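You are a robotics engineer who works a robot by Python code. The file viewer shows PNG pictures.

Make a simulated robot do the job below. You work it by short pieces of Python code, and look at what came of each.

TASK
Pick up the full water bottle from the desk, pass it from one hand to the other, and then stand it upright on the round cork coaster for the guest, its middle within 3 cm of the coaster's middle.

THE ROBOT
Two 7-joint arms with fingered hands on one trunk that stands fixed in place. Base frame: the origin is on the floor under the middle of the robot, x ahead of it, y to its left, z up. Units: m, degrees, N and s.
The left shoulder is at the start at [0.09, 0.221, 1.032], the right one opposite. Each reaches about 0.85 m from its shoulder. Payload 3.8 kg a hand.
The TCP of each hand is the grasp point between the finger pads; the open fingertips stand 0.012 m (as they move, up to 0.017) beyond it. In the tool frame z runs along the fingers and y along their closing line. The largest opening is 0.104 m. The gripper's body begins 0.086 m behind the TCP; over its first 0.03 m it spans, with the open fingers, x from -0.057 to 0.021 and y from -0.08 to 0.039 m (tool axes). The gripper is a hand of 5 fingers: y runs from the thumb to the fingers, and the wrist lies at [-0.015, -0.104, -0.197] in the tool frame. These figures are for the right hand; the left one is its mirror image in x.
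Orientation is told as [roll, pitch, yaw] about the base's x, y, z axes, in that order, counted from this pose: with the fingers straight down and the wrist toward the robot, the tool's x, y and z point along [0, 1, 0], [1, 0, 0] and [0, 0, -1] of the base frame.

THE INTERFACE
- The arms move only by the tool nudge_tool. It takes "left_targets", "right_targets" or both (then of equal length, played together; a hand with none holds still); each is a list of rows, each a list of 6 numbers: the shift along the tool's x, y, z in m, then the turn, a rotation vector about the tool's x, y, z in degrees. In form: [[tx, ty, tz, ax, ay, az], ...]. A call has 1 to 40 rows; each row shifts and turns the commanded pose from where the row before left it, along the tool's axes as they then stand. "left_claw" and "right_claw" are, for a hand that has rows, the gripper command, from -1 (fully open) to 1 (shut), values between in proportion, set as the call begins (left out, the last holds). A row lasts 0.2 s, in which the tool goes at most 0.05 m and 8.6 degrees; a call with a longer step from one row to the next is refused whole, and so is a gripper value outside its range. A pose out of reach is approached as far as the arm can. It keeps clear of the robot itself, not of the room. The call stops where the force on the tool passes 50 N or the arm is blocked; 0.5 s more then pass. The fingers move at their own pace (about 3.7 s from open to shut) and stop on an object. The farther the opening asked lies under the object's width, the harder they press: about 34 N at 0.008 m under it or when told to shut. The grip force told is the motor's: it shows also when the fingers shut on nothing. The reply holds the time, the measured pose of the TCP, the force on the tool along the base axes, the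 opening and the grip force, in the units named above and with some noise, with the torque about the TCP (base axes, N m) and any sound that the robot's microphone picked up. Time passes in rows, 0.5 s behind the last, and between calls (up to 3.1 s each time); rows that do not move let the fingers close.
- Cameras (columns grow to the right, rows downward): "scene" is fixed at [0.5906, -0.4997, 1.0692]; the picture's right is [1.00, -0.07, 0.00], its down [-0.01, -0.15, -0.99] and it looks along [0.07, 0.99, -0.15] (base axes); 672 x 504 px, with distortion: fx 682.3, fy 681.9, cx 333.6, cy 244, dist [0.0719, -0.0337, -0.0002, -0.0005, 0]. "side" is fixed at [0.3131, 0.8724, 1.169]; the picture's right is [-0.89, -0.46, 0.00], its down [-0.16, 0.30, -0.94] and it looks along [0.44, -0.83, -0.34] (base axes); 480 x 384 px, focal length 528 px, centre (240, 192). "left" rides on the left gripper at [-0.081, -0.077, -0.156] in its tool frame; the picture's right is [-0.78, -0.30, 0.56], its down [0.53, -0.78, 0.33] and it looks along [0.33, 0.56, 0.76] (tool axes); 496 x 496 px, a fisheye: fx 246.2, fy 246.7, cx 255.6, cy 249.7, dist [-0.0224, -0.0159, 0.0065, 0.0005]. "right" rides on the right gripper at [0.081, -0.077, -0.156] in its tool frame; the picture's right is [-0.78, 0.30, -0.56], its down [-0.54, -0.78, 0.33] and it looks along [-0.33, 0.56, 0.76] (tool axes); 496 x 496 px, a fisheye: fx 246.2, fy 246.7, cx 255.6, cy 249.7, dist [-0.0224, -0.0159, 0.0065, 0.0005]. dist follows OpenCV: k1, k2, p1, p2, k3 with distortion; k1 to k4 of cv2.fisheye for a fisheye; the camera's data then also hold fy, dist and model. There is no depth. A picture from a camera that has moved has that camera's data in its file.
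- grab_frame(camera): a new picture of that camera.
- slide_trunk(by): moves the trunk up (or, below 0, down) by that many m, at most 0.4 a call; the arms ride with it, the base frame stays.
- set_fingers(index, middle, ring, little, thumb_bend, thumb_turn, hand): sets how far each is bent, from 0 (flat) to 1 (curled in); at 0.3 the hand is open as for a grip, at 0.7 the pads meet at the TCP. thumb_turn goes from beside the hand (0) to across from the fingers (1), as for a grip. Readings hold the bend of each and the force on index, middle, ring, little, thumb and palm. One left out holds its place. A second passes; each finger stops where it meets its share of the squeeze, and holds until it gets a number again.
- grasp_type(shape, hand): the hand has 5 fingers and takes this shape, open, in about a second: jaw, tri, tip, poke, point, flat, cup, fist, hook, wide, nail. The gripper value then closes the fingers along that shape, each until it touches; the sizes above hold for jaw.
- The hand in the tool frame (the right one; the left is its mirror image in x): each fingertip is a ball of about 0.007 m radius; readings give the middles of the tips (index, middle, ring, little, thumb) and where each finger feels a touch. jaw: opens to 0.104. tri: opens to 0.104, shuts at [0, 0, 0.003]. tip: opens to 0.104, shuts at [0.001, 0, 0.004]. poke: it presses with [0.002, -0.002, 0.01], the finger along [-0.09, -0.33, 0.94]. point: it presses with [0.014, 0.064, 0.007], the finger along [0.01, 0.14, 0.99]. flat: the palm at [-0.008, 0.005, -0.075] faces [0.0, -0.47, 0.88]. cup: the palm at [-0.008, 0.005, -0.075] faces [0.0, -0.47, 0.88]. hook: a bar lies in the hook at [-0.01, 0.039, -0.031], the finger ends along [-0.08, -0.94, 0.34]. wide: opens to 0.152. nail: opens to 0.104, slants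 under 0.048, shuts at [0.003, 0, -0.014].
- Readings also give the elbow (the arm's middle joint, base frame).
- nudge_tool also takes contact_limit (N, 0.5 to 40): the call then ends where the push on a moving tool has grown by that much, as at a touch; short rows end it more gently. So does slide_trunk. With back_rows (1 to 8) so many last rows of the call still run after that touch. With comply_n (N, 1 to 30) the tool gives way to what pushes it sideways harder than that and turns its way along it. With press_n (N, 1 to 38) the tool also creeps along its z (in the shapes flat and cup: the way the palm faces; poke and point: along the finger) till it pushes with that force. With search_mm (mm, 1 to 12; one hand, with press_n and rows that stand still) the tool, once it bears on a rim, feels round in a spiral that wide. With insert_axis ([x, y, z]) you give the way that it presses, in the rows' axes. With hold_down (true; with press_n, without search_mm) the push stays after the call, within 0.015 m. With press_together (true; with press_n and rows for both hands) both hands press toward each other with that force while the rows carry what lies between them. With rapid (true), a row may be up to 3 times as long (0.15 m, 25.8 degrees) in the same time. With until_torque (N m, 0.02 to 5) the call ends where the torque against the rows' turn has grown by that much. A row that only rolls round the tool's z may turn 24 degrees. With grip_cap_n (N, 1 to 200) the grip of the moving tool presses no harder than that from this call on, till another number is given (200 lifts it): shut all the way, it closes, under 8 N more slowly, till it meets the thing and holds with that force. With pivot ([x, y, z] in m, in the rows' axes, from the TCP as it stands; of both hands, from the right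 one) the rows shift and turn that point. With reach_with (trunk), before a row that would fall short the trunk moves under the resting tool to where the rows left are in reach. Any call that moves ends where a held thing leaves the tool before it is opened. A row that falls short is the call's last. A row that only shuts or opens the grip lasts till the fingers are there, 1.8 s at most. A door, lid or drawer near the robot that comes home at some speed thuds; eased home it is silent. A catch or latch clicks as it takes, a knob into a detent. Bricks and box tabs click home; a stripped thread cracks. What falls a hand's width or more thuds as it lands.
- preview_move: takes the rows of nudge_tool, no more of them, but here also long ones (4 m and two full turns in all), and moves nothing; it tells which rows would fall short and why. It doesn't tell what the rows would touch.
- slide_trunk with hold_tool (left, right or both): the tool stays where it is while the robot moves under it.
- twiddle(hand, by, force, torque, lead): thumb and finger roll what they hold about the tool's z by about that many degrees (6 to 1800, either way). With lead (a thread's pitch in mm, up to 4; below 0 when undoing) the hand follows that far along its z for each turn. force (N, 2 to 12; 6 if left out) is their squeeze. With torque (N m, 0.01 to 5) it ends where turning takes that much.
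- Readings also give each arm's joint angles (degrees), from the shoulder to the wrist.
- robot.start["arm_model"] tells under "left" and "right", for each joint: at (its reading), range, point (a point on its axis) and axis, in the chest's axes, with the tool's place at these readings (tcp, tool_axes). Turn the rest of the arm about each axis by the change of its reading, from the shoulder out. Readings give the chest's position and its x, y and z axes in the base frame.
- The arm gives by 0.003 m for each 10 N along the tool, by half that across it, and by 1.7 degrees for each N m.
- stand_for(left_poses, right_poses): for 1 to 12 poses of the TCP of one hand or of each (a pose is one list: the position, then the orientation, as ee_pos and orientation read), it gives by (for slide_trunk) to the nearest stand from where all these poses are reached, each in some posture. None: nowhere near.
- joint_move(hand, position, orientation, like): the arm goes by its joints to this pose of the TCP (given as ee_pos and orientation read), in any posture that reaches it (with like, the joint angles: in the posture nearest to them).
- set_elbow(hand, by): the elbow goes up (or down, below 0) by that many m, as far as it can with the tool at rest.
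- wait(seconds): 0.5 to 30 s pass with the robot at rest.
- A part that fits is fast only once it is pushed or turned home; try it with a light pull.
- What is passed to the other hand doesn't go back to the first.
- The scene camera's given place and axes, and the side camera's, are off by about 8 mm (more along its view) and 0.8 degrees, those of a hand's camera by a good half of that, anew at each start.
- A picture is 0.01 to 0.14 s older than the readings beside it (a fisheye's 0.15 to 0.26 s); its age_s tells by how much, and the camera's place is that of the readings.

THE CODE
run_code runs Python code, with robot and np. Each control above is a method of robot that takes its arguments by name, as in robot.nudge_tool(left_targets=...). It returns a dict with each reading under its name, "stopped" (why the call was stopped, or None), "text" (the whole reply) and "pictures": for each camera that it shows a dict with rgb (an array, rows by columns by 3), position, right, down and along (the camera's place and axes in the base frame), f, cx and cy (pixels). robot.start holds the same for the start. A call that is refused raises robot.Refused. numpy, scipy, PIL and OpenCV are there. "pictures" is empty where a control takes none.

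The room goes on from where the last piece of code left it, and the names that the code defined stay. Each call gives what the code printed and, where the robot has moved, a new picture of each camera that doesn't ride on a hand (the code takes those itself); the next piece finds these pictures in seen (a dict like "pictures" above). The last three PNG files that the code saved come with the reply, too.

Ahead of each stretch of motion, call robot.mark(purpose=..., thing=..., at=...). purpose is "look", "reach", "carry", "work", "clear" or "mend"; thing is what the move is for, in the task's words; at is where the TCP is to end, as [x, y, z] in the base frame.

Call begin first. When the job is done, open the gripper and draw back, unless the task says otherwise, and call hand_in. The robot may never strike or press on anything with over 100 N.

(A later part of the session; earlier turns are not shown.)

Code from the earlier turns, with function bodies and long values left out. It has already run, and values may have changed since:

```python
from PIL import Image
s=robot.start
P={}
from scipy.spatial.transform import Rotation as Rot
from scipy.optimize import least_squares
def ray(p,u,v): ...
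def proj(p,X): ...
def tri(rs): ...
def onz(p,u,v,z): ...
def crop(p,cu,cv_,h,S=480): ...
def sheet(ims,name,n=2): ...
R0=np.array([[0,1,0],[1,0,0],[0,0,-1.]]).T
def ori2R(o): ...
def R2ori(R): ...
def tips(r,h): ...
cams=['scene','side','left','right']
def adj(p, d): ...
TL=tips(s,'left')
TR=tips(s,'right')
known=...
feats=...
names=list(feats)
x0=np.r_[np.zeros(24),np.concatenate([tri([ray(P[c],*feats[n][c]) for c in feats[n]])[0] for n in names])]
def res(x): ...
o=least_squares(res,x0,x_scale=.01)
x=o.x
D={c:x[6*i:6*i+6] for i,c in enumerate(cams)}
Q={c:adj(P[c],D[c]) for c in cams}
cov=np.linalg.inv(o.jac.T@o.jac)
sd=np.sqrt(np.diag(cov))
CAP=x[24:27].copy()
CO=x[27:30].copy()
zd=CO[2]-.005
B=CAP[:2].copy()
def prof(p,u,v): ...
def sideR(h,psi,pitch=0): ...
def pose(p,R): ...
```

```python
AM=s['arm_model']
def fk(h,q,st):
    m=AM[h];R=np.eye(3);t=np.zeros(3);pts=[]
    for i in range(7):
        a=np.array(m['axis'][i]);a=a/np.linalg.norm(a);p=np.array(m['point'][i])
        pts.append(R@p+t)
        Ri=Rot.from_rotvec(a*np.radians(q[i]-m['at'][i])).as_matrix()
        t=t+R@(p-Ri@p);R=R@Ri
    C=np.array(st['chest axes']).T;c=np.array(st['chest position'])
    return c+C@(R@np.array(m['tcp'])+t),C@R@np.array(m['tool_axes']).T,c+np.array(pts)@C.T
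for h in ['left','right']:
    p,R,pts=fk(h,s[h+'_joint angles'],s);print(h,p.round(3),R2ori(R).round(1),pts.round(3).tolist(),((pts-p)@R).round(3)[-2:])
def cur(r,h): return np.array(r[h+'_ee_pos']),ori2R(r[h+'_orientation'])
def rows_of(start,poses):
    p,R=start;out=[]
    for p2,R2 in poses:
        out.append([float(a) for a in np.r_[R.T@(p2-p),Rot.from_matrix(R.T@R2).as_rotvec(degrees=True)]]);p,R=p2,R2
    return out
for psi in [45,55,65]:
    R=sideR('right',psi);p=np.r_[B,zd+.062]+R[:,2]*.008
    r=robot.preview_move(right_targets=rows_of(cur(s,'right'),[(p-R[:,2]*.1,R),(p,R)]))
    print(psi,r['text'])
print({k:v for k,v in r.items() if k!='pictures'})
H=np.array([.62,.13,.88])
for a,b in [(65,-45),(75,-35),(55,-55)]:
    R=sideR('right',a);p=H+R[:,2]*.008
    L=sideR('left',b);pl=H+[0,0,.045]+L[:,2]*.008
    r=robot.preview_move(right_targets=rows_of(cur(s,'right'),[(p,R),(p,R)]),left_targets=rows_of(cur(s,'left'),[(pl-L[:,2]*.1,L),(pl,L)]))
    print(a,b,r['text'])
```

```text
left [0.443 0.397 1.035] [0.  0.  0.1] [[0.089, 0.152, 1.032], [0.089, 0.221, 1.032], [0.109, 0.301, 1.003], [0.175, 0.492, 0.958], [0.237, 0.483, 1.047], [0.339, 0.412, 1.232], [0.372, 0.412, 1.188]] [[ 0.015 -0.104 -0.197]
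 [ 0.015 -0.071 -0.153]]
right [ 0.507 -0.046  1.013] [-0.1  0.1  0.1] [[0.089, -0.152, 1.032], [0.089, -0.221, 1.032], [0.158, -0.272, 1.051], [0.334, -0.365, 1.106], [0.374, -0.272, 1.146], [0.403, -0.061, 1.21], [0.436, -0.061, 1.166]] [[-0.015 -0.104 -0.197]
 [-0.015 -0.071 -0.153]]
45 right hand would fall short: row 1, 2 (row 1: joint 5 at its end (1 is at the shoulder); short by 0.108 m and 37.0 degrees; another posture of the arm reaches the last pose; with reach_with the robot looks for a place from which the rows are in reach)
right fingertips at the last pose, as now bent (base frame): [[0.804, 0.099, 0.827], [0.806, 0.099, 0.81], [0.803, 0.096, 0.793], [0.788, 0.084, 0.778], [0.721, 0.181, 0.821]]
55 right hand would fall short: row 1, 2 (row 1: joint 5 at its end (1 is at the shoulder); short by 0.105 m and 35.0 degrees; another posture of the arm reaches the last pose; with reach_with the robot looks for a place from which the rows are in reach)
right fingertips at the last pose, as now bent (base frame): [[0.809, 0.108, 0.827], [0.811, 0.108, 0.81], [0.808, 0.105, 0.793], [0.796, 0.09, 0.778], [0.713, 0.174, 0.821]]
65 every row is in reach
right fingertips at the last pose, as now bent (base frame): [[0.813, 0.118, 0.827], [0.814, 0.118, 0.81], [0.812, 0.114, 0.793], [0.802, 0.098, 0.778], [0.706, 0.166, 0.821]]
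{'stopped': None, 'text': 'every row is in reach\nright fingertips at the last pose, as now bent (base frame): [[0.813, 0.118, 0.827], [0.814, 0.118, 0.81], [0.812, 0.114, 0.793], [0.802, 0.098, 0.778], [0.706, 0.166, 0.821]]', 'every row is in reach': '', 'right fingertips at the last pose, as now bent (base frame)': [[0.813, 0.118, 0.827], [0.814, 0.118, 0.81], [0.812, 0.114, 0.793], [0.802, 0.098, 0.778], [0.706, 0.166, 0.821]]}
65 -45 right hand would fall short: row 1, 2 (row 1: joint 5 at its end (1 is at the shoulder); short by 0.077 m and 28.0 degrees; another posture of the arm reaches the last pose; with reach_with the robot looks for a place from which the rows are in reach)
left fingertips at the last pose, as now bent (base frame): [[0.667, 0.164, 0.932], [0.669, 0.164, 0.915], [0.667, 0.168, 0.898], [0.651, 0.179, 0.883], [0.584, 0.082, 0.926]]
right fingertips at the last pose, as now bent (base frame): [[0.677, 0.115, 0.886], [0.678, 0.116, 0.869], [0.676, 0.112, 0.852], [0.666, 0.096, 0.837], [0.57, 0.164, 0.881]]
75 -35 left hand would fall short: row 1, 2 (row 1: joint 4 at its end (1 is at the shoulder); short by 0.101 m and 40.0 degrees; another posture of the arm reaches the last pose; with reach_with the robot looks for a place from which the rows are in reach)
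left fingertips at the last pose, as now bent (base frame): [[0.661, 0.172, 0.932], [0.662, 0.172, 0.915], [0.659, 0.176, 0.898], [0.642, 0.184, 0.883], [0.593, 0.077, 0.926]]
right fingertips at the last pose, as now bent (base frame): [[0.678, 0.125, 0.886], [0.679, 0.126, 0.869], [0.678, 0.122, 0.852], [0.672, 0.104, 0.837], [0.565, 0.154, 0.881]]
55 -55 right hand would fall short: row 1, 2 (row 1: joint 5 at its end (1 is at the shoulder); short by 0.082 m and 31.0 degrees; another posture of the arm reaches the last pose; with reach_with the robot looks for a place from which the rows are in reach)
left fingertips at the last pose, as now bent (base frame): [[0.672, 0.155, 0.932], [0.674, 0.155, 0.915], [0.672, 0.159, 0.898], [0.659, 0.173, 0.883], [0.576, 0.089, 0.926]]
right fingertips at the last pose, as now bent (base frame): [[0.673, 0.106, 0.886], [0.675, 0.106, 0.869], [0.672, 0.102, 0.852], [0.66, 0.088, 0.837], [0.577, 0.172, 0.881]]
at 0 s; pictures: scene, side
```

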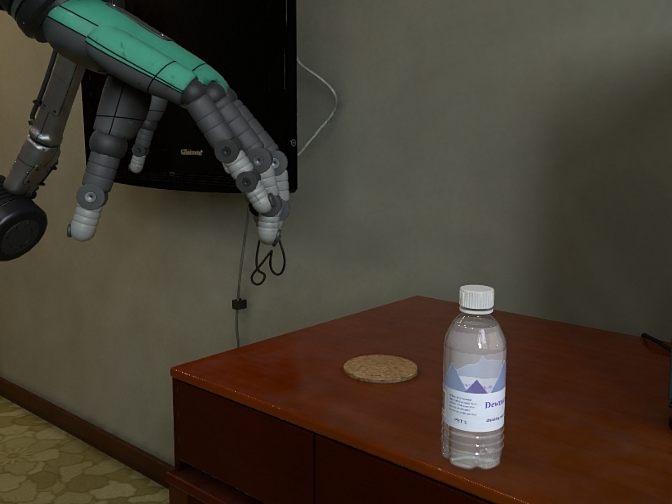

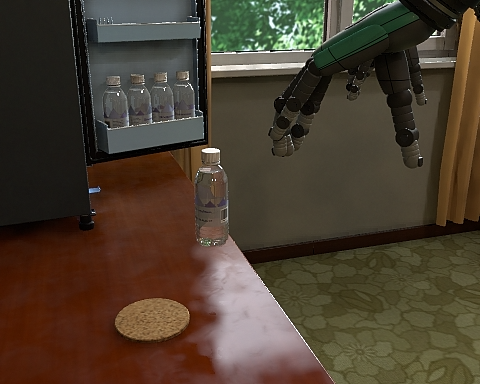

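```python
def ik(h,p,R,q0,st,ez=None,w=.0003):
    rg=np.array(AM[h]['range'])
    def f(q):
        a,b,pts=fk(h,q,st)
        r=np.r_[(a-p)*10,Rot.from_matrix(R.T@b).as_rotvec()*3,(q-q0)*w]
        if ez is not None:r=np.r_[r,(pts[3,2]-ez)*1.]
        return r
    o=least_squares(f,np.clip(q0,rg[:,0]+.1,rg[:,1]-.1),bounds=(rg[:,0],rg[:,1]))
    a,b,pts=fk(h,o.x,st)
    return o.x,np.linalg.norm(a-p),pts
for nm,c in [('grasp',np.r_[B,zd+.06]),('H',np.array([.62,.13,.88])),('H2',np.array([.68,.16,.9]))]:
  for psi in [55,70,85]:
    R=sideR('right',psi);p=c+R[:,2]*.008
    for ez in [.82,.95]:
        q,e,pts=ik('right',p,R,np.array([70,10,-40,50,-100,20,0.]),s,ez)
        print(nm,psi,ez,q.round(0),round(e,4),pts[3].round(2),pts[5].round(2),np.linalg.norm(pts[5]-pts[1]).round(3))
for nm,c in [('place',CO+[0,0,.105]),('H',np.array([.62,.13,.925])),('H2',np.array([.68,.16,.945]))]:
  for psi in [-55,-40,-25]:
    R=sideR('left',psi);p=c+R[:,2]*.008
    for ez in [.82,.95]:
        q,e,pts=ik('left',p,R,np.array([40,30,0,90,100,-40,0.]),s,ez)
        print(nm,psi,ez,q.round(0),round(e,4),pts[3].round(2),pts[5].round(2),np.linalg.norm(pts[5]-pts[1]).round(3))
```

```text
grasp 55 0.82 [  52.  -23.  -13.   50. -109.   -6. -172.] 0.0017 [ 0.27 -0.1   0.83] [0.56 0.04 0.8 ] 0.588
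grasp 55 0.95 [  92.   -1. -112.   51.  -29.  -44. -141.] 0.0 [ 0.37 -0.19  0.95] [0.56 0.04 0.8 ] 0.585
grasp 70 0.82 [  62.   -5.  -41.   47. -164.   -3.  -81.] 0.0003 [ 0.31 -0.18  0.85] [ 0.59 -0.01  0.8 ] 0.592
grasp 70 0.95 [  91.    2. -111.   47.  -57.  -29. -116.] 0.0001 [ 0.37 -0.2   0.95] [ 0.59 -0.01  0.8 ] 0.593
grasp 85 0.82 [  80.   -2.  -76.   28. -164.  -24.  -45.] 0.0012 [ 0.35 -0.18  0.91] [ 0.63 -0.05  0.8 ] 0.616
grasp 85 0.95 [  90.   -4. -116.   26. -111.  -31.  -58.] 0.0002 [ 0.36 -0.17  0.94] [ 0.64 -0.05  0.8 ] 0.617
H 55 0.82 [  20.  -23.  -19.   96. -164.   14. -126.] 0.0215 [ 0.13 -0.1   0.77] [ 0.44 -0.    0.83] 0.461
H 55 0.95 [  20.  -23.  -19.   96. -164.   14. -126.] 0.0215 [ 0.13 -0.1   0.77] [ 0.44 -0.    0.83] 0.461
H 70 0.82 [  24.  -23.  -18.   97. -157.   28. -130.] 0.0001 [ 0.15 -0.1   0.77] [ 0.46 -0.01  0.87] 0.455
H 70 0.95 [  24.  -23.  -18.   97. -157.   28. -130.] 0.0005 [ 0.15 -0.1   0.77] [ 0.46 -0.01  0.87] 0.456
H 85 0.82 [  56.   19.  -54.   92. -157.   12.  -72.] 0.0 [ 0.28 -0.29  0.82] [ 0.5  -0.05  0.86] 0.475
H 85 0.95 [  59.   21.  -57.   91. -164.   11.  -61.] 0.001 [ 0.29 -0.3   0.83] [ 0.5  -0.05  0.87] 0.476
H2 55 0.82 [  37.  -23.  -16.   78. -164.   12. -120.] 0.0255 [ 0.21 -0.1   0.79] [0.51 0.02 0.85] 0.518
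H2 55 0.95 [  37.  -23.  -16.   78. -164.   12. -120.] 0.0254 [ 0.21 -0.1   0.79] [0.51 0.02 0.85] 0.519
H2 70 0.82 [  41.  -19.  -21.   80. -164.   22. -112.] 0.0002 [ 0.23 -0.12  0.8 ] [0.52 0.02 0.89] 0.512
H2 70 0.95 [  40.  -23.  -17.   80. -160.   23. -121.] 0.0008 [ 0.22 -0.1   0.8 ] [0.52 0.02 0.89] 0.513
H2 85 0.82 [  58.    3.  -41.   74. -121.   17. -120.] 0.0001 [ 0.3  -0.21  0.83] [ 0.56 -0.02  0.89] 0.532
H2 85 0.95 [  72.   13.  -65.   73. -164.    5.  -52.] 0.0007 [ 0.34 -0.26  0.88] [ 0.56 -0.02  0.89] 0.533
place -55 0.82 [ 35.  36.   6.  77. 106. -32.  19.] 0.0 [0.19 0.4  0.82] [0.51 0.48 0.85] 0.524
place -55 0.95 [ 40.  58. -24.  77. 164. -18. -13.] 0.0004 [0.18 0.46 0.89] [0.51 0.48 0.85] 0.524
place -40 0.82 [ 28.  38.   1.  89.  61. -12.  67.] 0.0001 [0.16 0.4  0.81] [0.49 0.43 0.85] 0.485
place -40 0.95 [ 31.  55. -16.  89. -26.  -5. 172.] 0.0007 [0.16 0.45 0.87] [0.49 0.43 0.85] 0.484
place -25 0.82 [ 52. -23.  53.  96.  36. -41.  16.] 0.0 [0.27 0.13 0.82] [0.48 0.37 0.85] 0.46
place -25 0.95 [ 30.  51. -18.  96. -31. -28. 172.] 0.0008 [0.16 0.44 0.85] [0.48 0.37 0.86] 0.459
H -55 0.82 [ 28.  39. -21. 121.   1. -28. 129.] 0.0001 [0.16 0.4  0.81] [0.43 0.23 0.91] 0.359
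H -55 0.95 [ 49.  59. -48. 121. -21. -32. 172.] 0.0004 [0.2  0.46 0.9 ] [0.43 0.23 0.91] 0.358
H -40 0.82 [ 35.  40. -34. 124. 154.  49. -26.] 0.0 [0.19 0.4  0.82] [0.41 0.17 0.91] 0.345
H -40 0.95 [ 75.  58. -79. 124. 156.  62.   5.] 0.0 [0.24 0.45 0.94] [0.41 0.17 0.91] 0.345
H -25 0.82 [ 15. -23. -10. 122. 140.  31. -79.] 0.0001 [0.11 0.1  0.76] [0.4  0.12 0.91] 0.355
H -25 0.95 [ 15. -23. -10. 122. 140.  31. -79.] 0.0002 [0.11 0.1  0.76] [0.4  0.12 0.91] 0.355
H2 -55 0.82 [ 37.  34. -17. 108.  22. -27. 108.] 0.0001 [0.2  0.38 0.81] [0.49 0.26 0.93] 0.411
H2 -55 0.95 [ 62.  58. -54. 109. -14. -25. 172.] 0.0002 [0.23 0.46 0.92] [0.49 0.26 0.93] 0.411
H2 -40 0.82 [ 32. -23.  10. 113.  11. -39.  57.] 0.0002 [0.19 0.11 0.78] [0.47 0.2  0.93] 0.393
H2 -40 0.95 [ 32. -23.  10. 113.  11. -39.  57.] 0.0006 [0.19 0.11 0.78] [0.47 0.2  0.93] 0.393
H2 -25 0.82 [ 29. -23.   0. 112. 150.  33. -87.] 0.0001 [0.18 0.11 0.78] [0.46 0.15 0.93] 0.397
H2 -25 0.95 [ 29. -23.   0. 112. 150.  33. -87.] 0.0005 [0.18 0.11 0.78] [0.46 0.15 0.93] 0.397
at 0 s; pictures: none, as the robot has not moved
```

```python
def handcaps(h,c):
    # c: 0 open .. 1 closed on the 59 mm bottle ; right-hand tool frame
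    caps=[]
    F={'index':[(0.012,.021,-.083),(0.009,.047,-.043),(0.007,.056,-.016),(0.006,.0585,.002)],
       'middle':[(-.007,.025,-.088),(-.009,.054,-.044),(-.0105,.062,-.015),(-.011,.059,.004)],
       'ring':[(-.026,.023,-.087),(-.027,.051,-.045),(-.028,.059,-.017),(-.028,.0585,0)],
       'little':[(-.045,.016,-.086),(-.045,.036,-.05),(-.044,.048,-.032),(-.0435,.057,-.019)]}
    for n,pts in F.items():
        pts=np.array(pts);a=np.radians((14 if n!='little' else 17)*c)
        pts=pts[0]+(pts-pts[0])@Rot.from_rotvec([a,0,0]).as_matrix().T
        for i in range(3):caps.append((n,pts[i],pts[i+1],[.0095,.0085,.008][i]))
    T=np.array([(0,-.027,-.096),(0,-.042,-.053),(0,-.054,-.019),(0,-.059,.002)])
    T=T[0]+(T-T[0])@Rot.from_rotvec([-np.radians(13*c),0,0]).as_matrix().T
    for i in range(3):caps.append(('thumb',T[i],T[i+1],[.017,.011,.009][i]))
    for xx in [.006,-.017,-.04]:caps.append(('palm',np.array([xx,.008,-.093]),np.array([xx*.7-.005,-.05,-.135]),.019))
    caps.append(('wrist',np.array([-.015,-.08,-.165]),np.array([-.015,-.104,-.197]),.045))
    caps.append(('cam',np.array([.081,-.077,-.156]),np.array([.03,-.085,-.17]),.025))
    if h=='left':caps=[(n,a*[-1,1,1],b*[-1,1,1],r) for n,a,b,r in caps]
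    return caps
def spheres(h,c,p,R):
    N=[];X=[];rr=[]
    for n,a,b,r in handcaps(h,c):
        for t in np.linspace(0,1,8):N.append(n);X.append(p+R@(a+(b-a)*t));rr.append(r)
    return N,np.array(X),np.array(rr)
def clear(a,b):
    d=np.linalg.norm(a[1][:,None]-b[1][None],axis=2)-a[2][:,None]-b[2][None]
    i,j=np.unravel_index(d.argmin(),d.shape);return round(float(d[i,j])*1000,1),a[0][i],b[0][j]
for dep in [.003,.009]:
 for dh in [.04,.05]:
  for dl in [90,100,110,120,130,150]:
    R=sideR('right',dl/2);L=sideR('left',-dl/2);pr=R[:,2]*dep;pl=L[:,2]*dep+[0,0,dh]
    both=clear(spheres('right',1,pr,R),spheres('left',1,pl,L))
    app=min(clear(spheres('right',1,pr,R),spheres('left',0,pl-L[:,2]*t,L)) for t in np.linspace(0,.1,11))
    ret=min(clear(spheres('right',0,pr-R[:,2]*t,R),spheres('left',1,pl,L)) for t in np.linspace(0,.1,11))
    print(dep,dh,dl,both,app,ret)
```

```text
0.003 0.04 90 (-1.4, 'thumb', 'little') (10.3, 'thumb', 'thumb') (-1.8, 'thumb', 'little')
0.003 0.04 100 (4.1, 'thumb', 'little') (12.1, 'thumb', 'thumb') (5.8, 'thumb', 'palm')
0.003 0.04 110 (9.9, 'index', 'ring') (12.1, 'thumb', 'thumb') (12.1, 'thumb', 'thumb')
0.003 0.04 120 (3.8, 'index', 'ring') (13.9, 'thumb', 'thumb') (13.9, 'thumb', 'thumb')
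0.003 0.04 130 (-2.2, 'index', 'ring') (14.1, 'thumb', 'thumb') (14.1, 'thumb', 'thumb')
0.003 0.04 150 (-9.9, 'index', 'ring') (6.3, 'index', 'ring') (7.9, 'index', 'ring')
0.003 0.05 90 (-1.4, 'thumb', 'little') (10.3, 'thumb', 'little') (-1.8, 'thumb', 'little')
0.003 0.05 100 (4.1, 'thumb', 'little') (15.2, 'thumb', 'little') (7.2, 'thumb', 'palm')
0.003 0.05 110 (10.3, 'thumb', 'little') (20.9, 'thumb', 'little') (13.6, 'thumb', 'palm')
0.003 0.05 120 (8.8, 'index', 'ring') (23.6, 'thumb', 'thumb') (22.3, 'thumb', 'palm')
0.003 0.05 130 (4.2, 'index', 'ring') (19.3, 'index', 'ring') (20.7, 'index', 'ring')
0.003 0.05 150 (-0.5, 'index', 'little') (10.8, 'index', 'ring') (12.1, 'index', 'ring')
0.009 0.04 90 (-8.3, 'thumb', 'little') (2.2, 'thumb', 'little') (-8.5, 'thumb', 'little')
0.009 0.04 100 (-2.9, 'thumb', 'little') (6.8, 'thumb', 'little') (-2.9, 'thumb', 'palm')
0.009 0.04 110 (0.6, 'index', 'ring') (12.1, 'thumb', 'thumb') (2.5, 'thumb', 'palm')
0.009 0.04 120 (-5.5, 'index', 'ring') (12.2, 'thumb', 'thumb') (10.8, 'thumb', 'palm')
0.009 0.04 130 (-9.7, 'index', 'ring') (7.6, 'index', 'ring') (9.4, 'index', 'ring')
0.009 0.04 150 (-10.6, 'index', 'ring') (3.0, 'index', 'ring') (3.3, 'index', 'ring')
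0.009 0.05 90 (-8.3, 'thumb', 'little') (2.2, 'thumb', 'little') (-8.5, 'thumb', 'little')
0.009 0.05 100 (-2.9, 'thumb', 'little') (6.8, 'thumb', 'little') (-1.0, 'thumb', 'palm')
0.009 0.05 110 (3.3, 'thumb', 'little') (12.2, 'thumb', 'little') (4.1, 'thumb', 'palm')
0.009 0.05 120 (2.2, 'index', 'ring') (16.8, 'index', 'ring') (12.3, 'thumb', 'palm')
0.009 0.05 130 (0.1, 'index', 'ring') (11.9, 'index', 'ring') (13.4, 'index', 'ring')
0.009 0.05 150 (-9.4, 'index', 'little') (5.0, 'index', 'little') (8.2, 'index', 'ring')
at 0 s; pictures: none, as the robot has not moved
```

```python
def sideR(h,psi,pitch=0):
    f=np.array([np.cos(np.radians(psi)),np.sin(np.radians(psi)),0]);u=np.array([0,0,1.]);t=np.radians(pitch)
    z=f*np.cos(t)-u*np.sin(t);x=(f*np.sin(t)+u*np.cos(t))*(1 if h=='right' else -1)
    return np.array([x,np.cross(z,x),z]).T
for tr,tl,hr in [(8,8,.06),(12,12,.058),(8,15,.06),(15,15,.057)]:
  R=sideR('right',70,tr);N,X,rr=spheres('right',0,np.r_[B,zd+hr],R);m=X[:,0]+X[:,1]>.82
  print('desk clearance',(X[m,2]-rr[m]).min()-zd)
  for dep in [.005]:
   for dl in [105,110,115,120,125,130]:
    R=sideR('right',dl/2,tr);L=sideR('left',-dl/2,tl);fr=sideR('right',dl/2)[:,2];fl=sideR('left',-dl/2)[:,2];pr=fr*dep;pl=fl*dep+[0,0,.105-hr]
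    both=clear(spheres('right',1,pr,R),spheres('left',1,pl,L))
    app=min(clear(spheres('right',1,pr,R),spheres('left',0,pl-L[:,2]*t,L)) for t in np.linspace(0,.1,11))
    ret=min(clear(spheres('right',0,pr-fr*t,R),spheres('left',1,pl,L)) for t in np.linspace(0,.1,11))
    print(tr,tl,dl,both,app,ret)
for psi in [65,72]:
  for H,a,b in [(np.array([.66,.16,.88]),72,-46),(np.array([.66,.14,.90]),70,-48),(np.array([.68,.19,.89]),78,-40)]:
    R=sideR('right',psi,12);p=np.r_[B,zd+.058]+sideR('right',psi)[:,2]*.005
    RH=sideR('right',a,12);ph=H+sideR('right',a)[:,2]*.005
    L=sideR('left',b,12);pl=H+[0,0,.047]+sideR('left',b)[:,2]*.005
    LP=sideR('left',-40,12);pp=CO+[0,0,.105]
    l0=cur(s,'left')
    rp=[(p-R[:,2]*.1,R),(p,R),(p+[0,0,.05],R),(ph,RH),(ph,RH),(ph-sideR('right',a)[:,2]*.13,RH)];rp+=[rp[-1]]*3
    lp=[l0,l0,l0,(pl-L[:,2]*.1,L),(pl,L),(pl,L),(pp+[0,0,.04],LP),(pp,LP),(pp-LP[:,2]*.12,LP)]
    r=robot.preview_move(right_targets=rows_of(cur(s,'right'),rp),left_targets=rows_of(l0,lp))
    print(psi,H,a,b,[t for t in r['text'].split('\n') if 'fingertips' not in t])
```

```text
desk clearance 0.011567627927982937
8 8 105 (7.0, 'thumb', 'little') (12.0, 'thumb', 'thumb') (12.8, 'thumb', 'little')
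8 8 110 (10.0, 'thumb', 'little') (12.1, 'thumb', 'thumb') (17.0, 'thumb', 'palm')
8 8 115 (8.7, 'index', 'ring') (11.6, 'thumb', 'thumb') (19.5, 'thumb', 'thumb')
8 8 120 (5.9, 'index', 'ring') (10.7, 'thumb', 'thumb') (19.6, 'thumb', 'thumb')
8 8 125 (3.3, 'index', 'ring') (10.4, 'thumb', 'thumb') (20.1, 'thumb', 'thumb')
8 8 130 (0.8, 'index', 'ring') (10.8, 'thumb', 'thumb') (19.2, 'index', 'ring')
desk clearance 0.011400901493616944
12 12 105 (10.4, 'thumb', 'little') (9.5, 'palm', 'thumb') (15.8, 'thumb', 'little')
12 12 110 (13.1, 'thumb', 'little') (10.0, 'thumb', 'thumb') (19.1, 'thumb', 'thumb')
12 12 115 (11.4, 'index', 'ring') (8.7, 'thumb', 'thumb') (18.8, 'thumb', 'thumb')
12 12 120 (8.8, 'index', 'ring') (7.9, 'thumb', 'thumb') (18.8, 'thumb', 'thumb')
12 12 125 (6.2, 'index', 'ring') (7.8, 'thumb', 'thumb') (19.2, 'thumb', 'thumb')
12 12 130 (3.9, 'index', 'ring') (8.3, 'thumb', 'thumb') (19.4, 'thumb', 'thumb')
desk clearance 0.011567627927982937
8 15 105 (11.1, 'thumb', 'little') (13.0, 'palm', 'thumb') (16.5, 'thumb', 'little')
8 15 110 (13.9, 'thumb', 'little') (12.9, 'thumb', 'thumb') (21.2, 'thumb', 'little')
8 15 115 (11.6, 'index', 'ring') (11.4, 'thumb', 'thumb') (21.1, 'thumb', 'thumb')
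8 15 120 (8.8, 'index', 'ring') (10.5, 'thumb', 'thumb') (21.1, 'thumb', 'thumb')
8 15 125 (6.1, 'index', 'ring') (10.2, 'thumb', 'thumb') (21.5, 'thumb', 'thumb')
8 15 130 (3.4, 'index', 'ring') (10.6, 'thumb', 'thumb') (20.8, 'thumb', 'thumb')
desk clearance 0.011899788413373469
15 15 105 (13.1, 'thumb', 'little') (6.4, 'palm', 'thumb') (18.2, 'thumb', 'little')
15 15 110 (14.4, 'thumb', 'thumb') (7.6, 'thumb', 'thumb') (18.2, 'thumb', 'thumb')
15 15 115 (13.3, 'index', 'ring') (6.0, 'thumb', 'thumb') (17.8, 'thumb', 'thumb')
15 15 120 (10.7, 'index', 'ring') (5.1, 'thumb', 'thumb') (17.8, 'thumb', 'thumb')
15 15 125 (8.3, 'index', 'ring') (5.2, 'thumb', 'thumb') (18.2, 'thumb', 'thumb')
15 15 130 (5.9, 'index', 'ring') (5.8, 'thumb', 'thumb') (17.5, 'thumb', 'thumb')
65 [0.66 0.16 0.88] 72 -46 ["right hand would fall short: row 2, 3, 4, 5, 6 (row 2: the arm would meet the robot's body; short by 0.006 m and 0.0 degrees; another posture of the arm reaches the last pose; with reach_with the robot looks for a place from which the rows are in reach)"]
65 [0.66 0.14 0.9 ] 70 -48 ["right hand would fall short: row 2, 3, 4, 5, 6, 7, 8, 9 (row 2: the arm would meet the robot's body; short by 0.006 m and 0.0 degrees; another posture of the arm reaches the last pose; with reach_with the robot looks for a place from which the rows are in reach)"]
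65 [0.68 0.19 0.89] 78 -40 ["right hand would fall short: row 2, 3, 4 (row 2: the arm would meet the robot's body; short by 0.006 m and 0.0 degrees; another posture of the arm reaches the last pose; with reach_with the robot looks for a place from which the rows are in reach)"]
72 [0.66 0.16 0.88] 72 -46 ["right hand would fall short: row 4, 5, 6 (row 4: the arm would meet the robot's body; short by 0.041 m and 0.0 degrees; another posture of the arm reaches the last pose; with reach_with the robot looks for a place from which the rows are in reach)"]
72 [0.66 0.14 0.9 ] 70 -48 ["right hand would fall short: row 4, 5, 6 (row 4: the arm would meet the robot's body; short by 0.051 m and 1.0 degrees; another posture of the arm reaches the last pose; with reach_with the robot looks for a place from which the rows are in reach)"]
72 [0.68 0.19 0.89] 78 -40 ['every row is in reach']
at 0 s; pictures: scene, side
```

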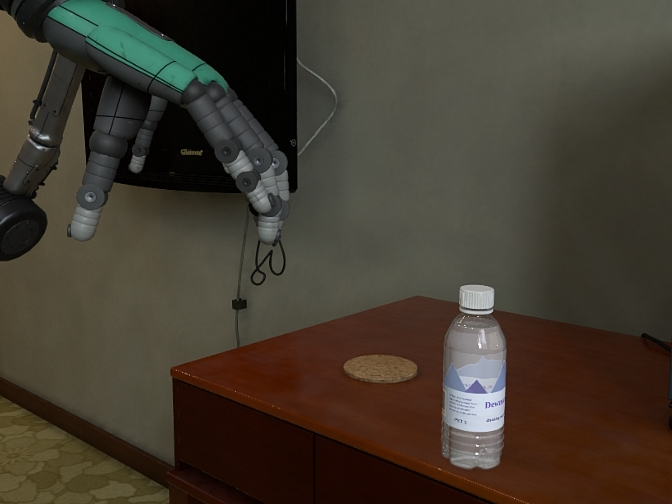

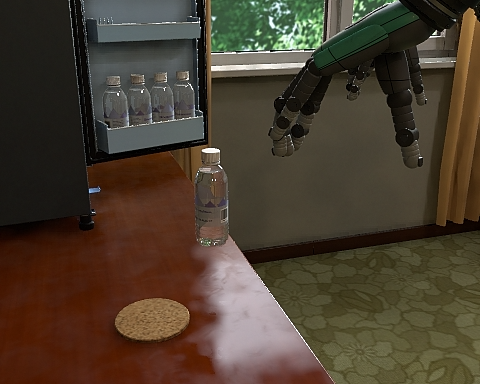

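```python
def fwd(psi): return np.array([np.cos(np.radians(psi)),np.sin(np.radians(psi)),0])
TRp,TLp,HR,HL=10,13,.059,.105
for psi in [72,78]:
  for H in [(.66,.10,.88),(.66,.05,.88),(.69,.13,.88),(.62,.08,.9)]:
   for a in [72,80,88]:
    H=np.array(H);b=a-112
    R=sideR('right',psi,TRp);p=np.r_[B,zd+HR]+fwd(psi)*.005
    RH=sideR('right',a,TRp);ph=H+fwd(a)*.005
    L=sideR('left',b,TLp);pl=H+[0,0,HL-HR]+fwd(b)*.005
    LP=sideR('left',-35,TLp);pp=CO+[0,0,HL]
    l0=cur(s,'left')
    rp=[(p-R[:,2]*.1,R),(p,R),(p+[0,0,.05],R),(ph,RH),(ph,RH),(ph-fwd(a)*.13,RH)];rp+=[rp[-1]]*3
    lp=[l0,l0,l0,(pl-L[:,2]*.1,L),(pl,L),(pl,L),(pp+[0,0,.04],LP),(pp,LP),(pp-LP[:,2]*.12,LP)]
    r=robot.preview_move(right_targets=rows_of(cur(s,'right'),rp),left_targets=rows_of(l0,lp))
    print(psi,H,a,b,[t[:130] for t in r['text'].split('\n') if 'fingertips' not in t])
```

```text
72 [0.66 0.1  0.88] 72 -40 ['every row is in reach']
72 [0.66 0.1  0.88] 80 -32 ['every row is in reach']
72 [0.66 0.1  0.88] 88 -24 ['left hand would fall short: row 4 (row 4: joint 4 at its end (1 is at the shoulder); short by 0.123 m and 41.0 degrees; another po']
72 [0.66 0.05 0.88] 72 -40 ['every row is in reach']
72 [0.66 0.05 0.88] 80 -32 ['every row is in reach']
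72 [0.66 0.05 0.88] 88 -24 ['left hand would fall short: row 4 (row 4: joint 4 at its end (1 is at the shoulder); short by 0.153 m and 44.0 degrees; another po']
72 [0.69 0.13 0.88] 72 -40 ['every row is in reach']
72 [0.69 0.13 0.88] 80 -32 ['every row is in reach']
72 [0.69 0.13 0.88] 88 -24 ['every row is in reach']
72 [0.62 0.08 0.9 ] 72 -40 ['left hand would fall short: row 4 (row 4: joint 4 at its end (1 is at the shoulder); short by 0.092 m and 29.0 degrees; another po']
72 [0.62 0.08 0.9 ] 80 -32 ['left hand would fall short: row 4, 5 (row 4: joint 4 at its end (1 is at the shoulder); short by 0.128 m and 41.0 degrees; another']
72 [0.62 0.08 0.9 ] 88 -24 ['left hand would fall short: row 4, 5, 6 (row 4: joint 4 at its end (1 is at the shoulder); short by 0.153 m and 50.0 degrees; anot']
78 [0.66 0.1  0.88] 72 -40 ['every row is in reach']
78 [0.66 0.1  0.88] 80 -32 ['every row is in reach']
78 [0.66 0.1  0.88] 88 -24 ['left hand would fall short: row 4 (row 4: joint 4 at its end (1 is at the shoulder); short by 0.123 m and 41.0 degrees; another po']
78 [0.66 0.05 0.88] 72 -40 ['every row is in reach']
78 [0.66 0.05 0.88] 80 -32 ['every row is in reach']
78 [0.66 0.05 0.88] 88 -24 ['left hand would fall short: row 4 (row 4: joint 4 at its end (1 is at the shoulder); short by 0.153 m and 44.0 degrees; another po']
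78 [0.69 0.13 0.88] 72 -40 ['every row is in reach']
78 [0.69 0.13 0.88] 80 -32 ['every row is in reach']
78 [0.69 0.13 0.88] 88 -24 ['every row is in reach']
78 [0.62 0.08 0.9 ] 72 -40 ['left hand would fall short: row 4 (row 4: joint 4 at its end (1 is at the shoulder); short by 0.092 m and 29.0 degrees; another po']
78 [0.62 0.08 0.9 ] 80 -32 ['left hand would fall short: row 4, 5 (row 4: joint 4 at its end (1 is at the shoulder); short by 0.128 m and 41.0 degrees; another']
78 [0.62 0.08 0.9 ] 88 -24 ['left hand would fall short: row 4, 5, 6 (row 4: joint 4 at its end (1 is at the shoulder); short by 0.153 m and 50.0 degrees; anot']
at 0 s; pictures: scene, side
```

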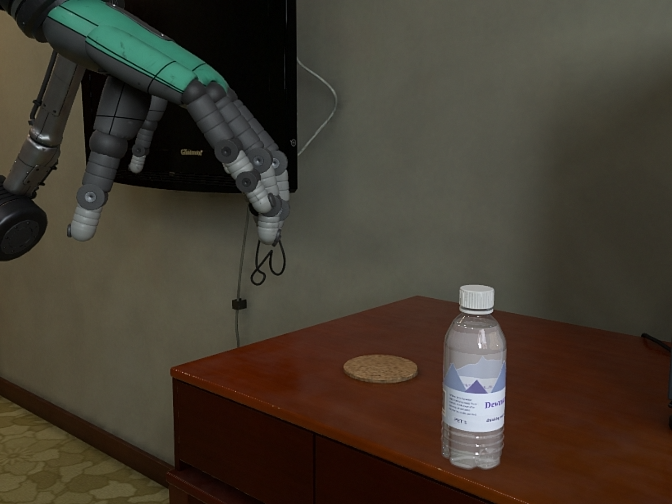

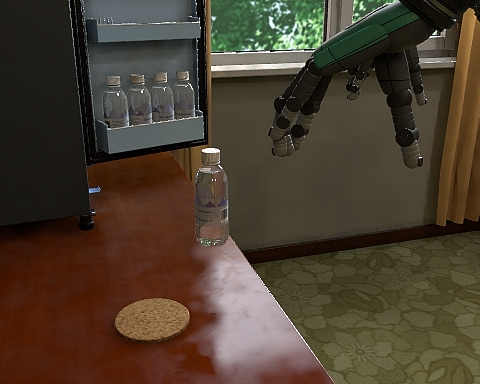

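```python
def smooth(a,b,n=None,via=None,vmax=.04,wmax=7.5):
    (p0,Ra),(p1,Rb)=a,b
    rv=Rot.from_matrix(Ra.T@Rb).as_rotvec()
    ctrl=[p0]+(list(via) if via is not None else [])+[p1]
    def bez(t):
        c=[np.array(x,float) for x in ctrl]
        while len(c)>1:c=[c[i]*(1-t)+c[i+1]*t for i in range(len(c)-1)]
        return c[0]
    n=n or 3
    while True:
        ts=(1-np.cos(np.pi*np.arange(1,n+1)/n))/2
        ps=[(bez(t),Ra@Rot.from_rotvec(rv*t).as_matrix()) for t in ts]
        rw=np.array(rows_of(a,ps))
        if np.linalg.norm(rw[:,:3],axis=1).max()<=vmax and np.linalg.norm(rw[:,3:],axis=1).max()<=wmax:return ps
        n+=1
def show(r,hs=('left','right')):
    print('stopped:',r['stopped'])
    for t in r['text'].split('\n'):
        if not any(t.startswith(o+'_') for o in ('left','right') if o not in hs):print(t)
def pv(**k):
    t=[t for t in robot.preview_move(**k)['text'].split('\n') if 'fingertips' not in t];print(t);return t==['every row is in reach']
cmd={h:cur(s,h) for h in ['left','right']}
PSI=75
RG=sideR('right',PSI,TRp);pg=np.r_[B,zd+HR]+fwd(PSI)*.005
pre=(pg-RG[:,2]*.085,RG)
rw=rows_of(cmd['right'],smooth(cmd['right'],pre));print(len(rw))
if pv(right_targets=rw+rows_of(pre,[(pg,RG),(pg+[0,0,.05],RG)])):
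    robot.mark(purpose='reach',thing='water bottle',at=[float(v) for v in pre[0]])
    r=robot.nudge_tool(right_targets=rw,right_claw=-1);cmd['right']=pre;show(r,['right']);print(pre[0],R2ori(RG))
    pr1=robot.grab_frame(camera='right')['pictures']['right']
    Image.fromarray(pr1['rgb']).resize((992,992),Image.LANCZOS).save('r.png')
```

```text
17
['every row is in reach']
stopped: None
t: 3.8
right_ee_pos: [0.7349, 0.0568, 0.8317]
right_orientation: [80.0, -0.3, -14.7]
right_wrist_force: [0.0, -0.4, -0.7]
right_wrist_torque: [-0.01, -0.01, 0.0]
right_finger_gap: 0.1039
right_grip_force: 0.0
right_shape: jaw
right_bend: [0.3, 0.3, 0.3, 0.3, 0.3, 0.97]
right_finger forces: [0.0, 0.0, 0.0, 0.0, 0.0, 0.1]
right_fingertips: [[0.0058, 0.0581, 0.002], [-0.011, 0.0586, 0.0035], [-0.0284, 0.0584, 0.0003], [-0.044, 0.0574, -0.0187], [-0.0005, -0.0592, 0.0012]]
right_joint angles: [67.7, 21.3, -59.5, 71.8, -146.8, 8.7, -77.4]
right_elbow: [0.3187, -0.3009, 0.8697]
right joints allow a turn about the tool's z of: [100.0, -60.0]
trunk travel left (down, up): [-0.125, 0.332]
chest position: [0.0509, -0.0001, 1.0439]
chest axes: [[0.9592, -0.0001, -0.2828], [0.0, 1.0, -0.0002], [0.2828, 0.0001, 0.9592]]
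[0.73560125 0.05611569 0.83206196] [ 80.   0. -15.]
at 4 s; pictures: scene, side, r.png
```

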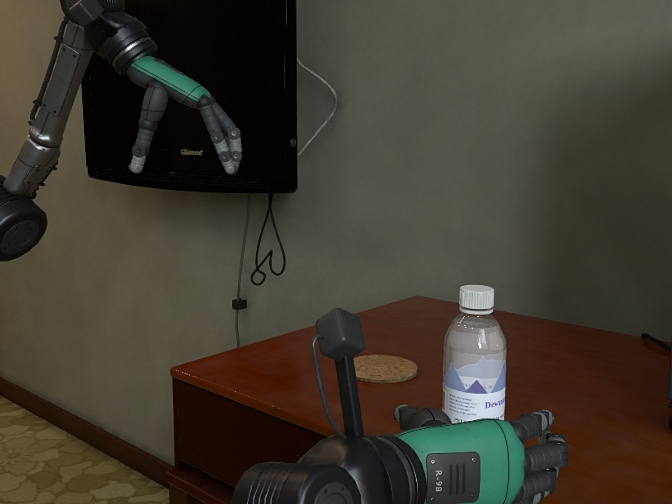

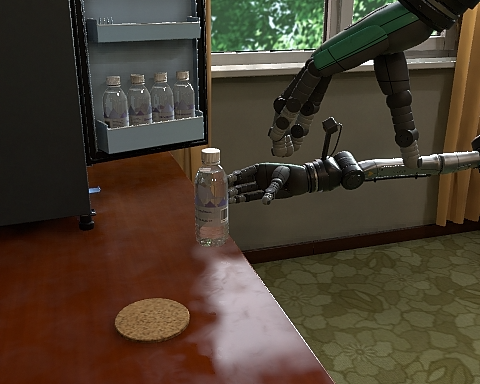

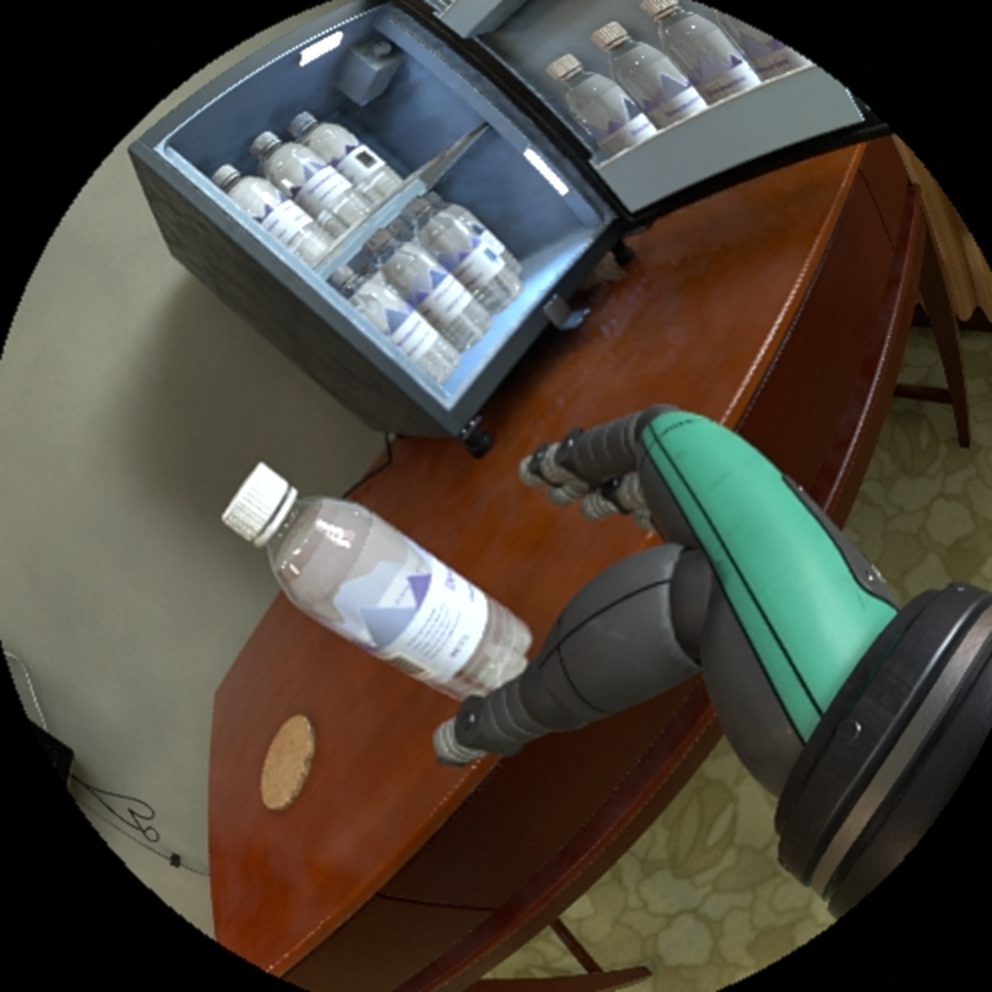

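```python
from PIL import ImageDraw
PROF=[(.0,.024),(.017,.0296),(.04,.0295),(.075,.0295),(.112,.029),(.135,.023),(.146,.016),(.170,.0157)]
def overlay(p,base=None,axis=(0,0,1),pts=(),k=2,coaster=True):
    im=Image.fromarray(p['rgb']);im=im.resize((im.size[0]*k,im.size[1]*k),Image.LANCZOS);d=ImageDraw.Draw(im)
    t=np.linspace(0,2*np.pi,48)
    def dots(X,c,rad=.8):
        for u,v in (proj(p,X)+.5)*k-.5:d.ellipse([u-rad,v-rad,u+rad,v+rad],fill=c)
    if base is not None:
        a=np.array(axis,float);a/=np.linalg.norm(a);e1=np.cross(a,[1,0,0]);e1/=np.linalg.norm(e1);e2=np.cross(a,e1)
        for z,rr in PROF:dots(base+a*z+rr*(np.outer(np.cos(t),e1)+np.outer(np.sin(t),e2)),'lime')
    if coaster:dots(CO+.05*np.c_[np.cos(t),np.sin(t),0*t],'cyan')
    if len(pts):dots(np.array(pts),'red',2)
    return im
B0=np.r_[B,zd]
overlay(adj(pr1,D['right']),B0,pts=tips(r,'right'),k=4).crop((380,820,1380,1700)).save('a.png')
overlay(adj(seen['side'],D['side']),B0,pts=tips(r,'right'),k=4).crop((400,450,1500,1400)).save('b.png')
```

```text
at 4 s; pictures: a.png, b.png
```

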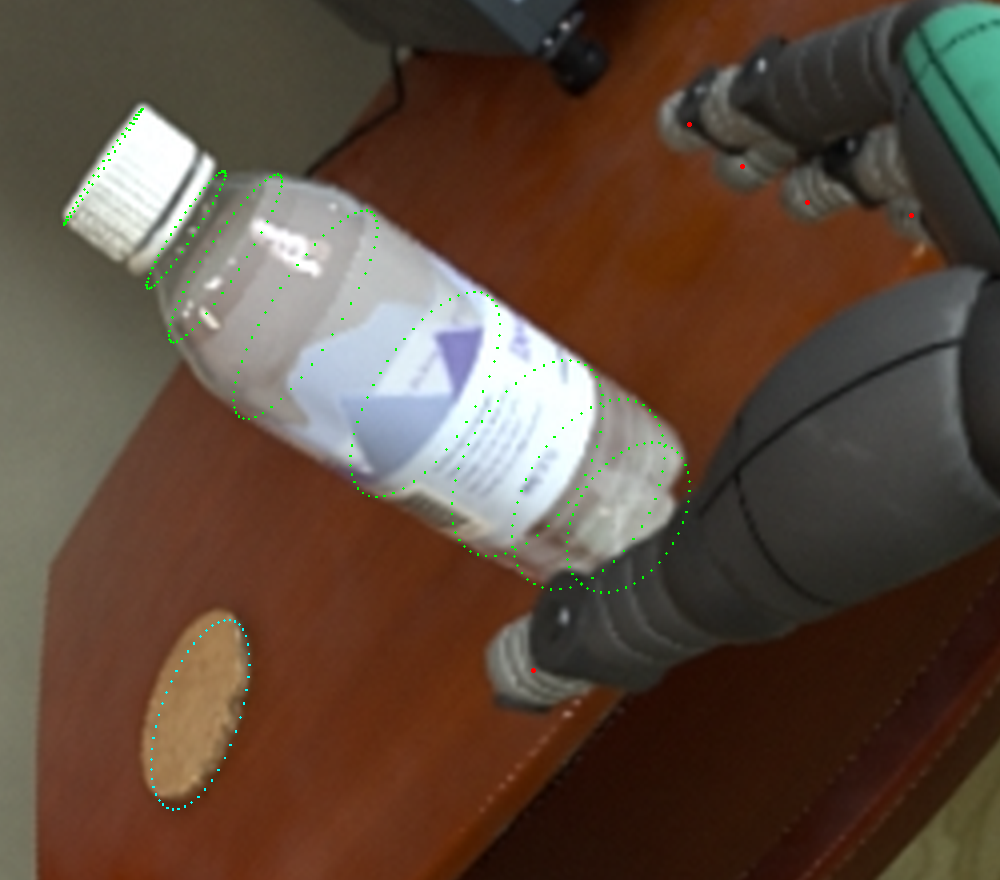

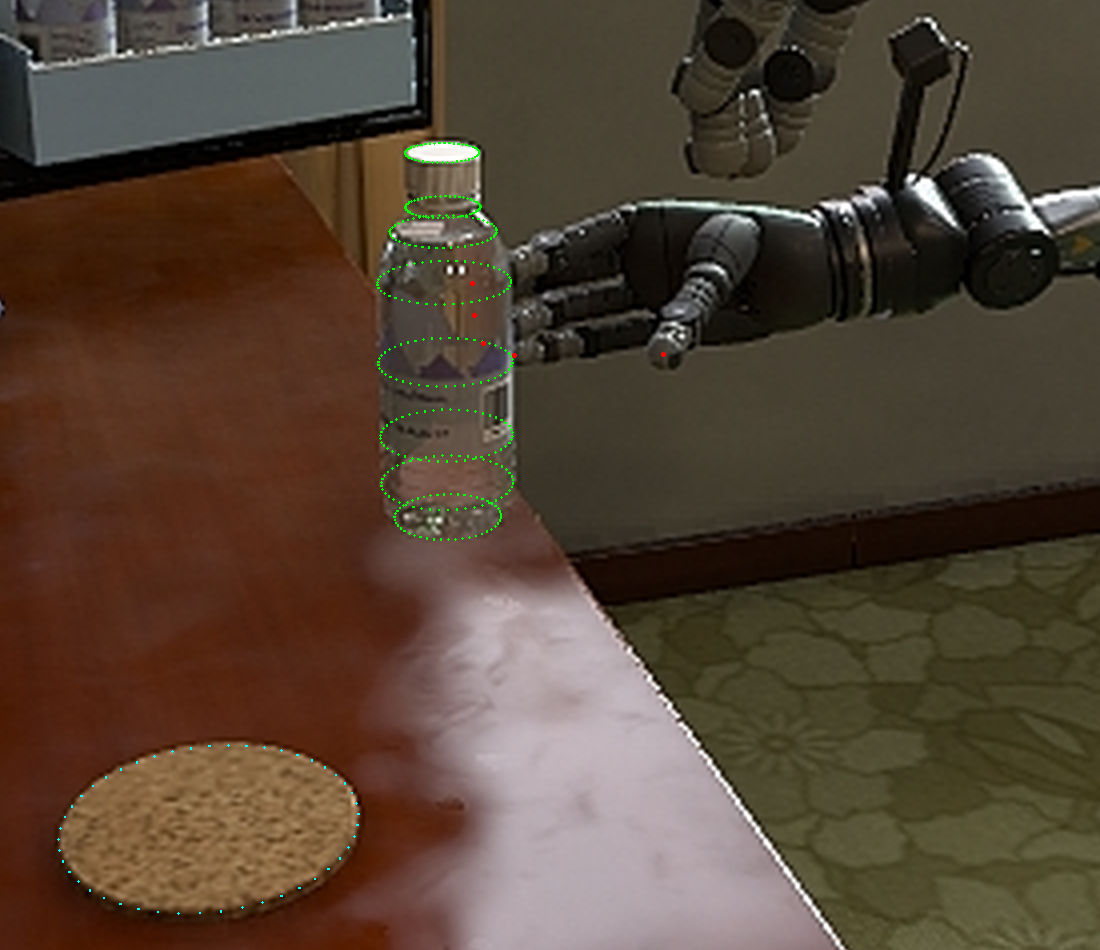

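```python
Z=[0.]*6
g=(pg+[0,0,.0005],RG)
robot.mark(purpose='reach',thing='water bottle',at=[float(v) for v in g[0]])
r=robot.nudge_tool(right_targets=rows_of(cmd['right'],smooth(cmd['right'],g,vmax=.02)));cmd['right']=g
print(r['stopped'],r['right_ee_pos'],r['right_orientation'],r['right_wrist_force'],r['right_finger forces'],g[0])
if r['stopped'] is None and np.linalg.norm(np.array(r['right_ee_pos'])-g[0])<.003 and max(r['right_finger forces'])<1:
    r=robot.nudge_tool(right_targets=[Z],right_claw=1,grip_cap_n=20);show(r,['right'])
pr2=robot.grab_frame(camera='right')['pictures']['right']
overlay(adj(pr2,D['right']),B0,pts=tips(r,'right'),k=3).crop((200,400,1300,1400)).save('a.png')
```

```text
None [0.7567, 0.1366, 0.8189] [80.0, -0.4, -14.7] [-0.1, 0.4, -0.2] [0.1, 0.0, 0.0, 0.0, 0.0, 0.0] [0.75726664 0.13697205 0.81780187]
stopped: None
t: 8.2
right_ee_pos: [0.7566, 0.1367, 0.8188]
right_orientation: [79.9, -0.4, -14.7]
right_wrist_force: [2.0, -0.6, 0.5]
right_mean force: [-0.06, 0.33, 0.23]
right_wrist_torque: [-0.03, -0.09, 0.0]
right_finger_gap: 0.0471
right_grip_force: 20.4
right_shape: jaw
right_bend: [0.52, 0.51, 0.51, 0.54, 0.55, 1.0]
right_finger forces: [10.8, 5.2, 2.8, 0.4, 19.5, 0.0]
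right_fingertips: [[0.0059, 0.0315, 0.0044], [-0.0111, 0.0322, 0.0029], [-0.0285, 0.0333, -0.0004], [-0.042, 0.0313, -0.0112], [0.0006, -0.0321, 0.0035]]
right_touch: [[0.006, 0.0273, 0.0019], [-0.0113, 0.0277, 0.0016], [-0.0285, 0.0277, 0.001], [-0.0424, 0.0263, -0.0098], [-0.0001, -0.0273, 0.002]]
right_joint angles: [70.7, 3.6, -57.8, 51.8, -145.7, 5.3, -85.5]
right_elbow: [0.3358, -0.2128, 0.8756]
right joints allow a turn about the tool's z of: [70.0, -30.0]
trunk travel left (down, up): [-0.125, 0.332]
chest position: [0.0508, 0.0, 1.0439]
chest axes: [[0.9592, 0.0, -0.2828], [0.0, 1.0, -0.0002], [0.2828, 0.0002, 0.9592]]
at 8 s; pictures: scene, side, a.png
```

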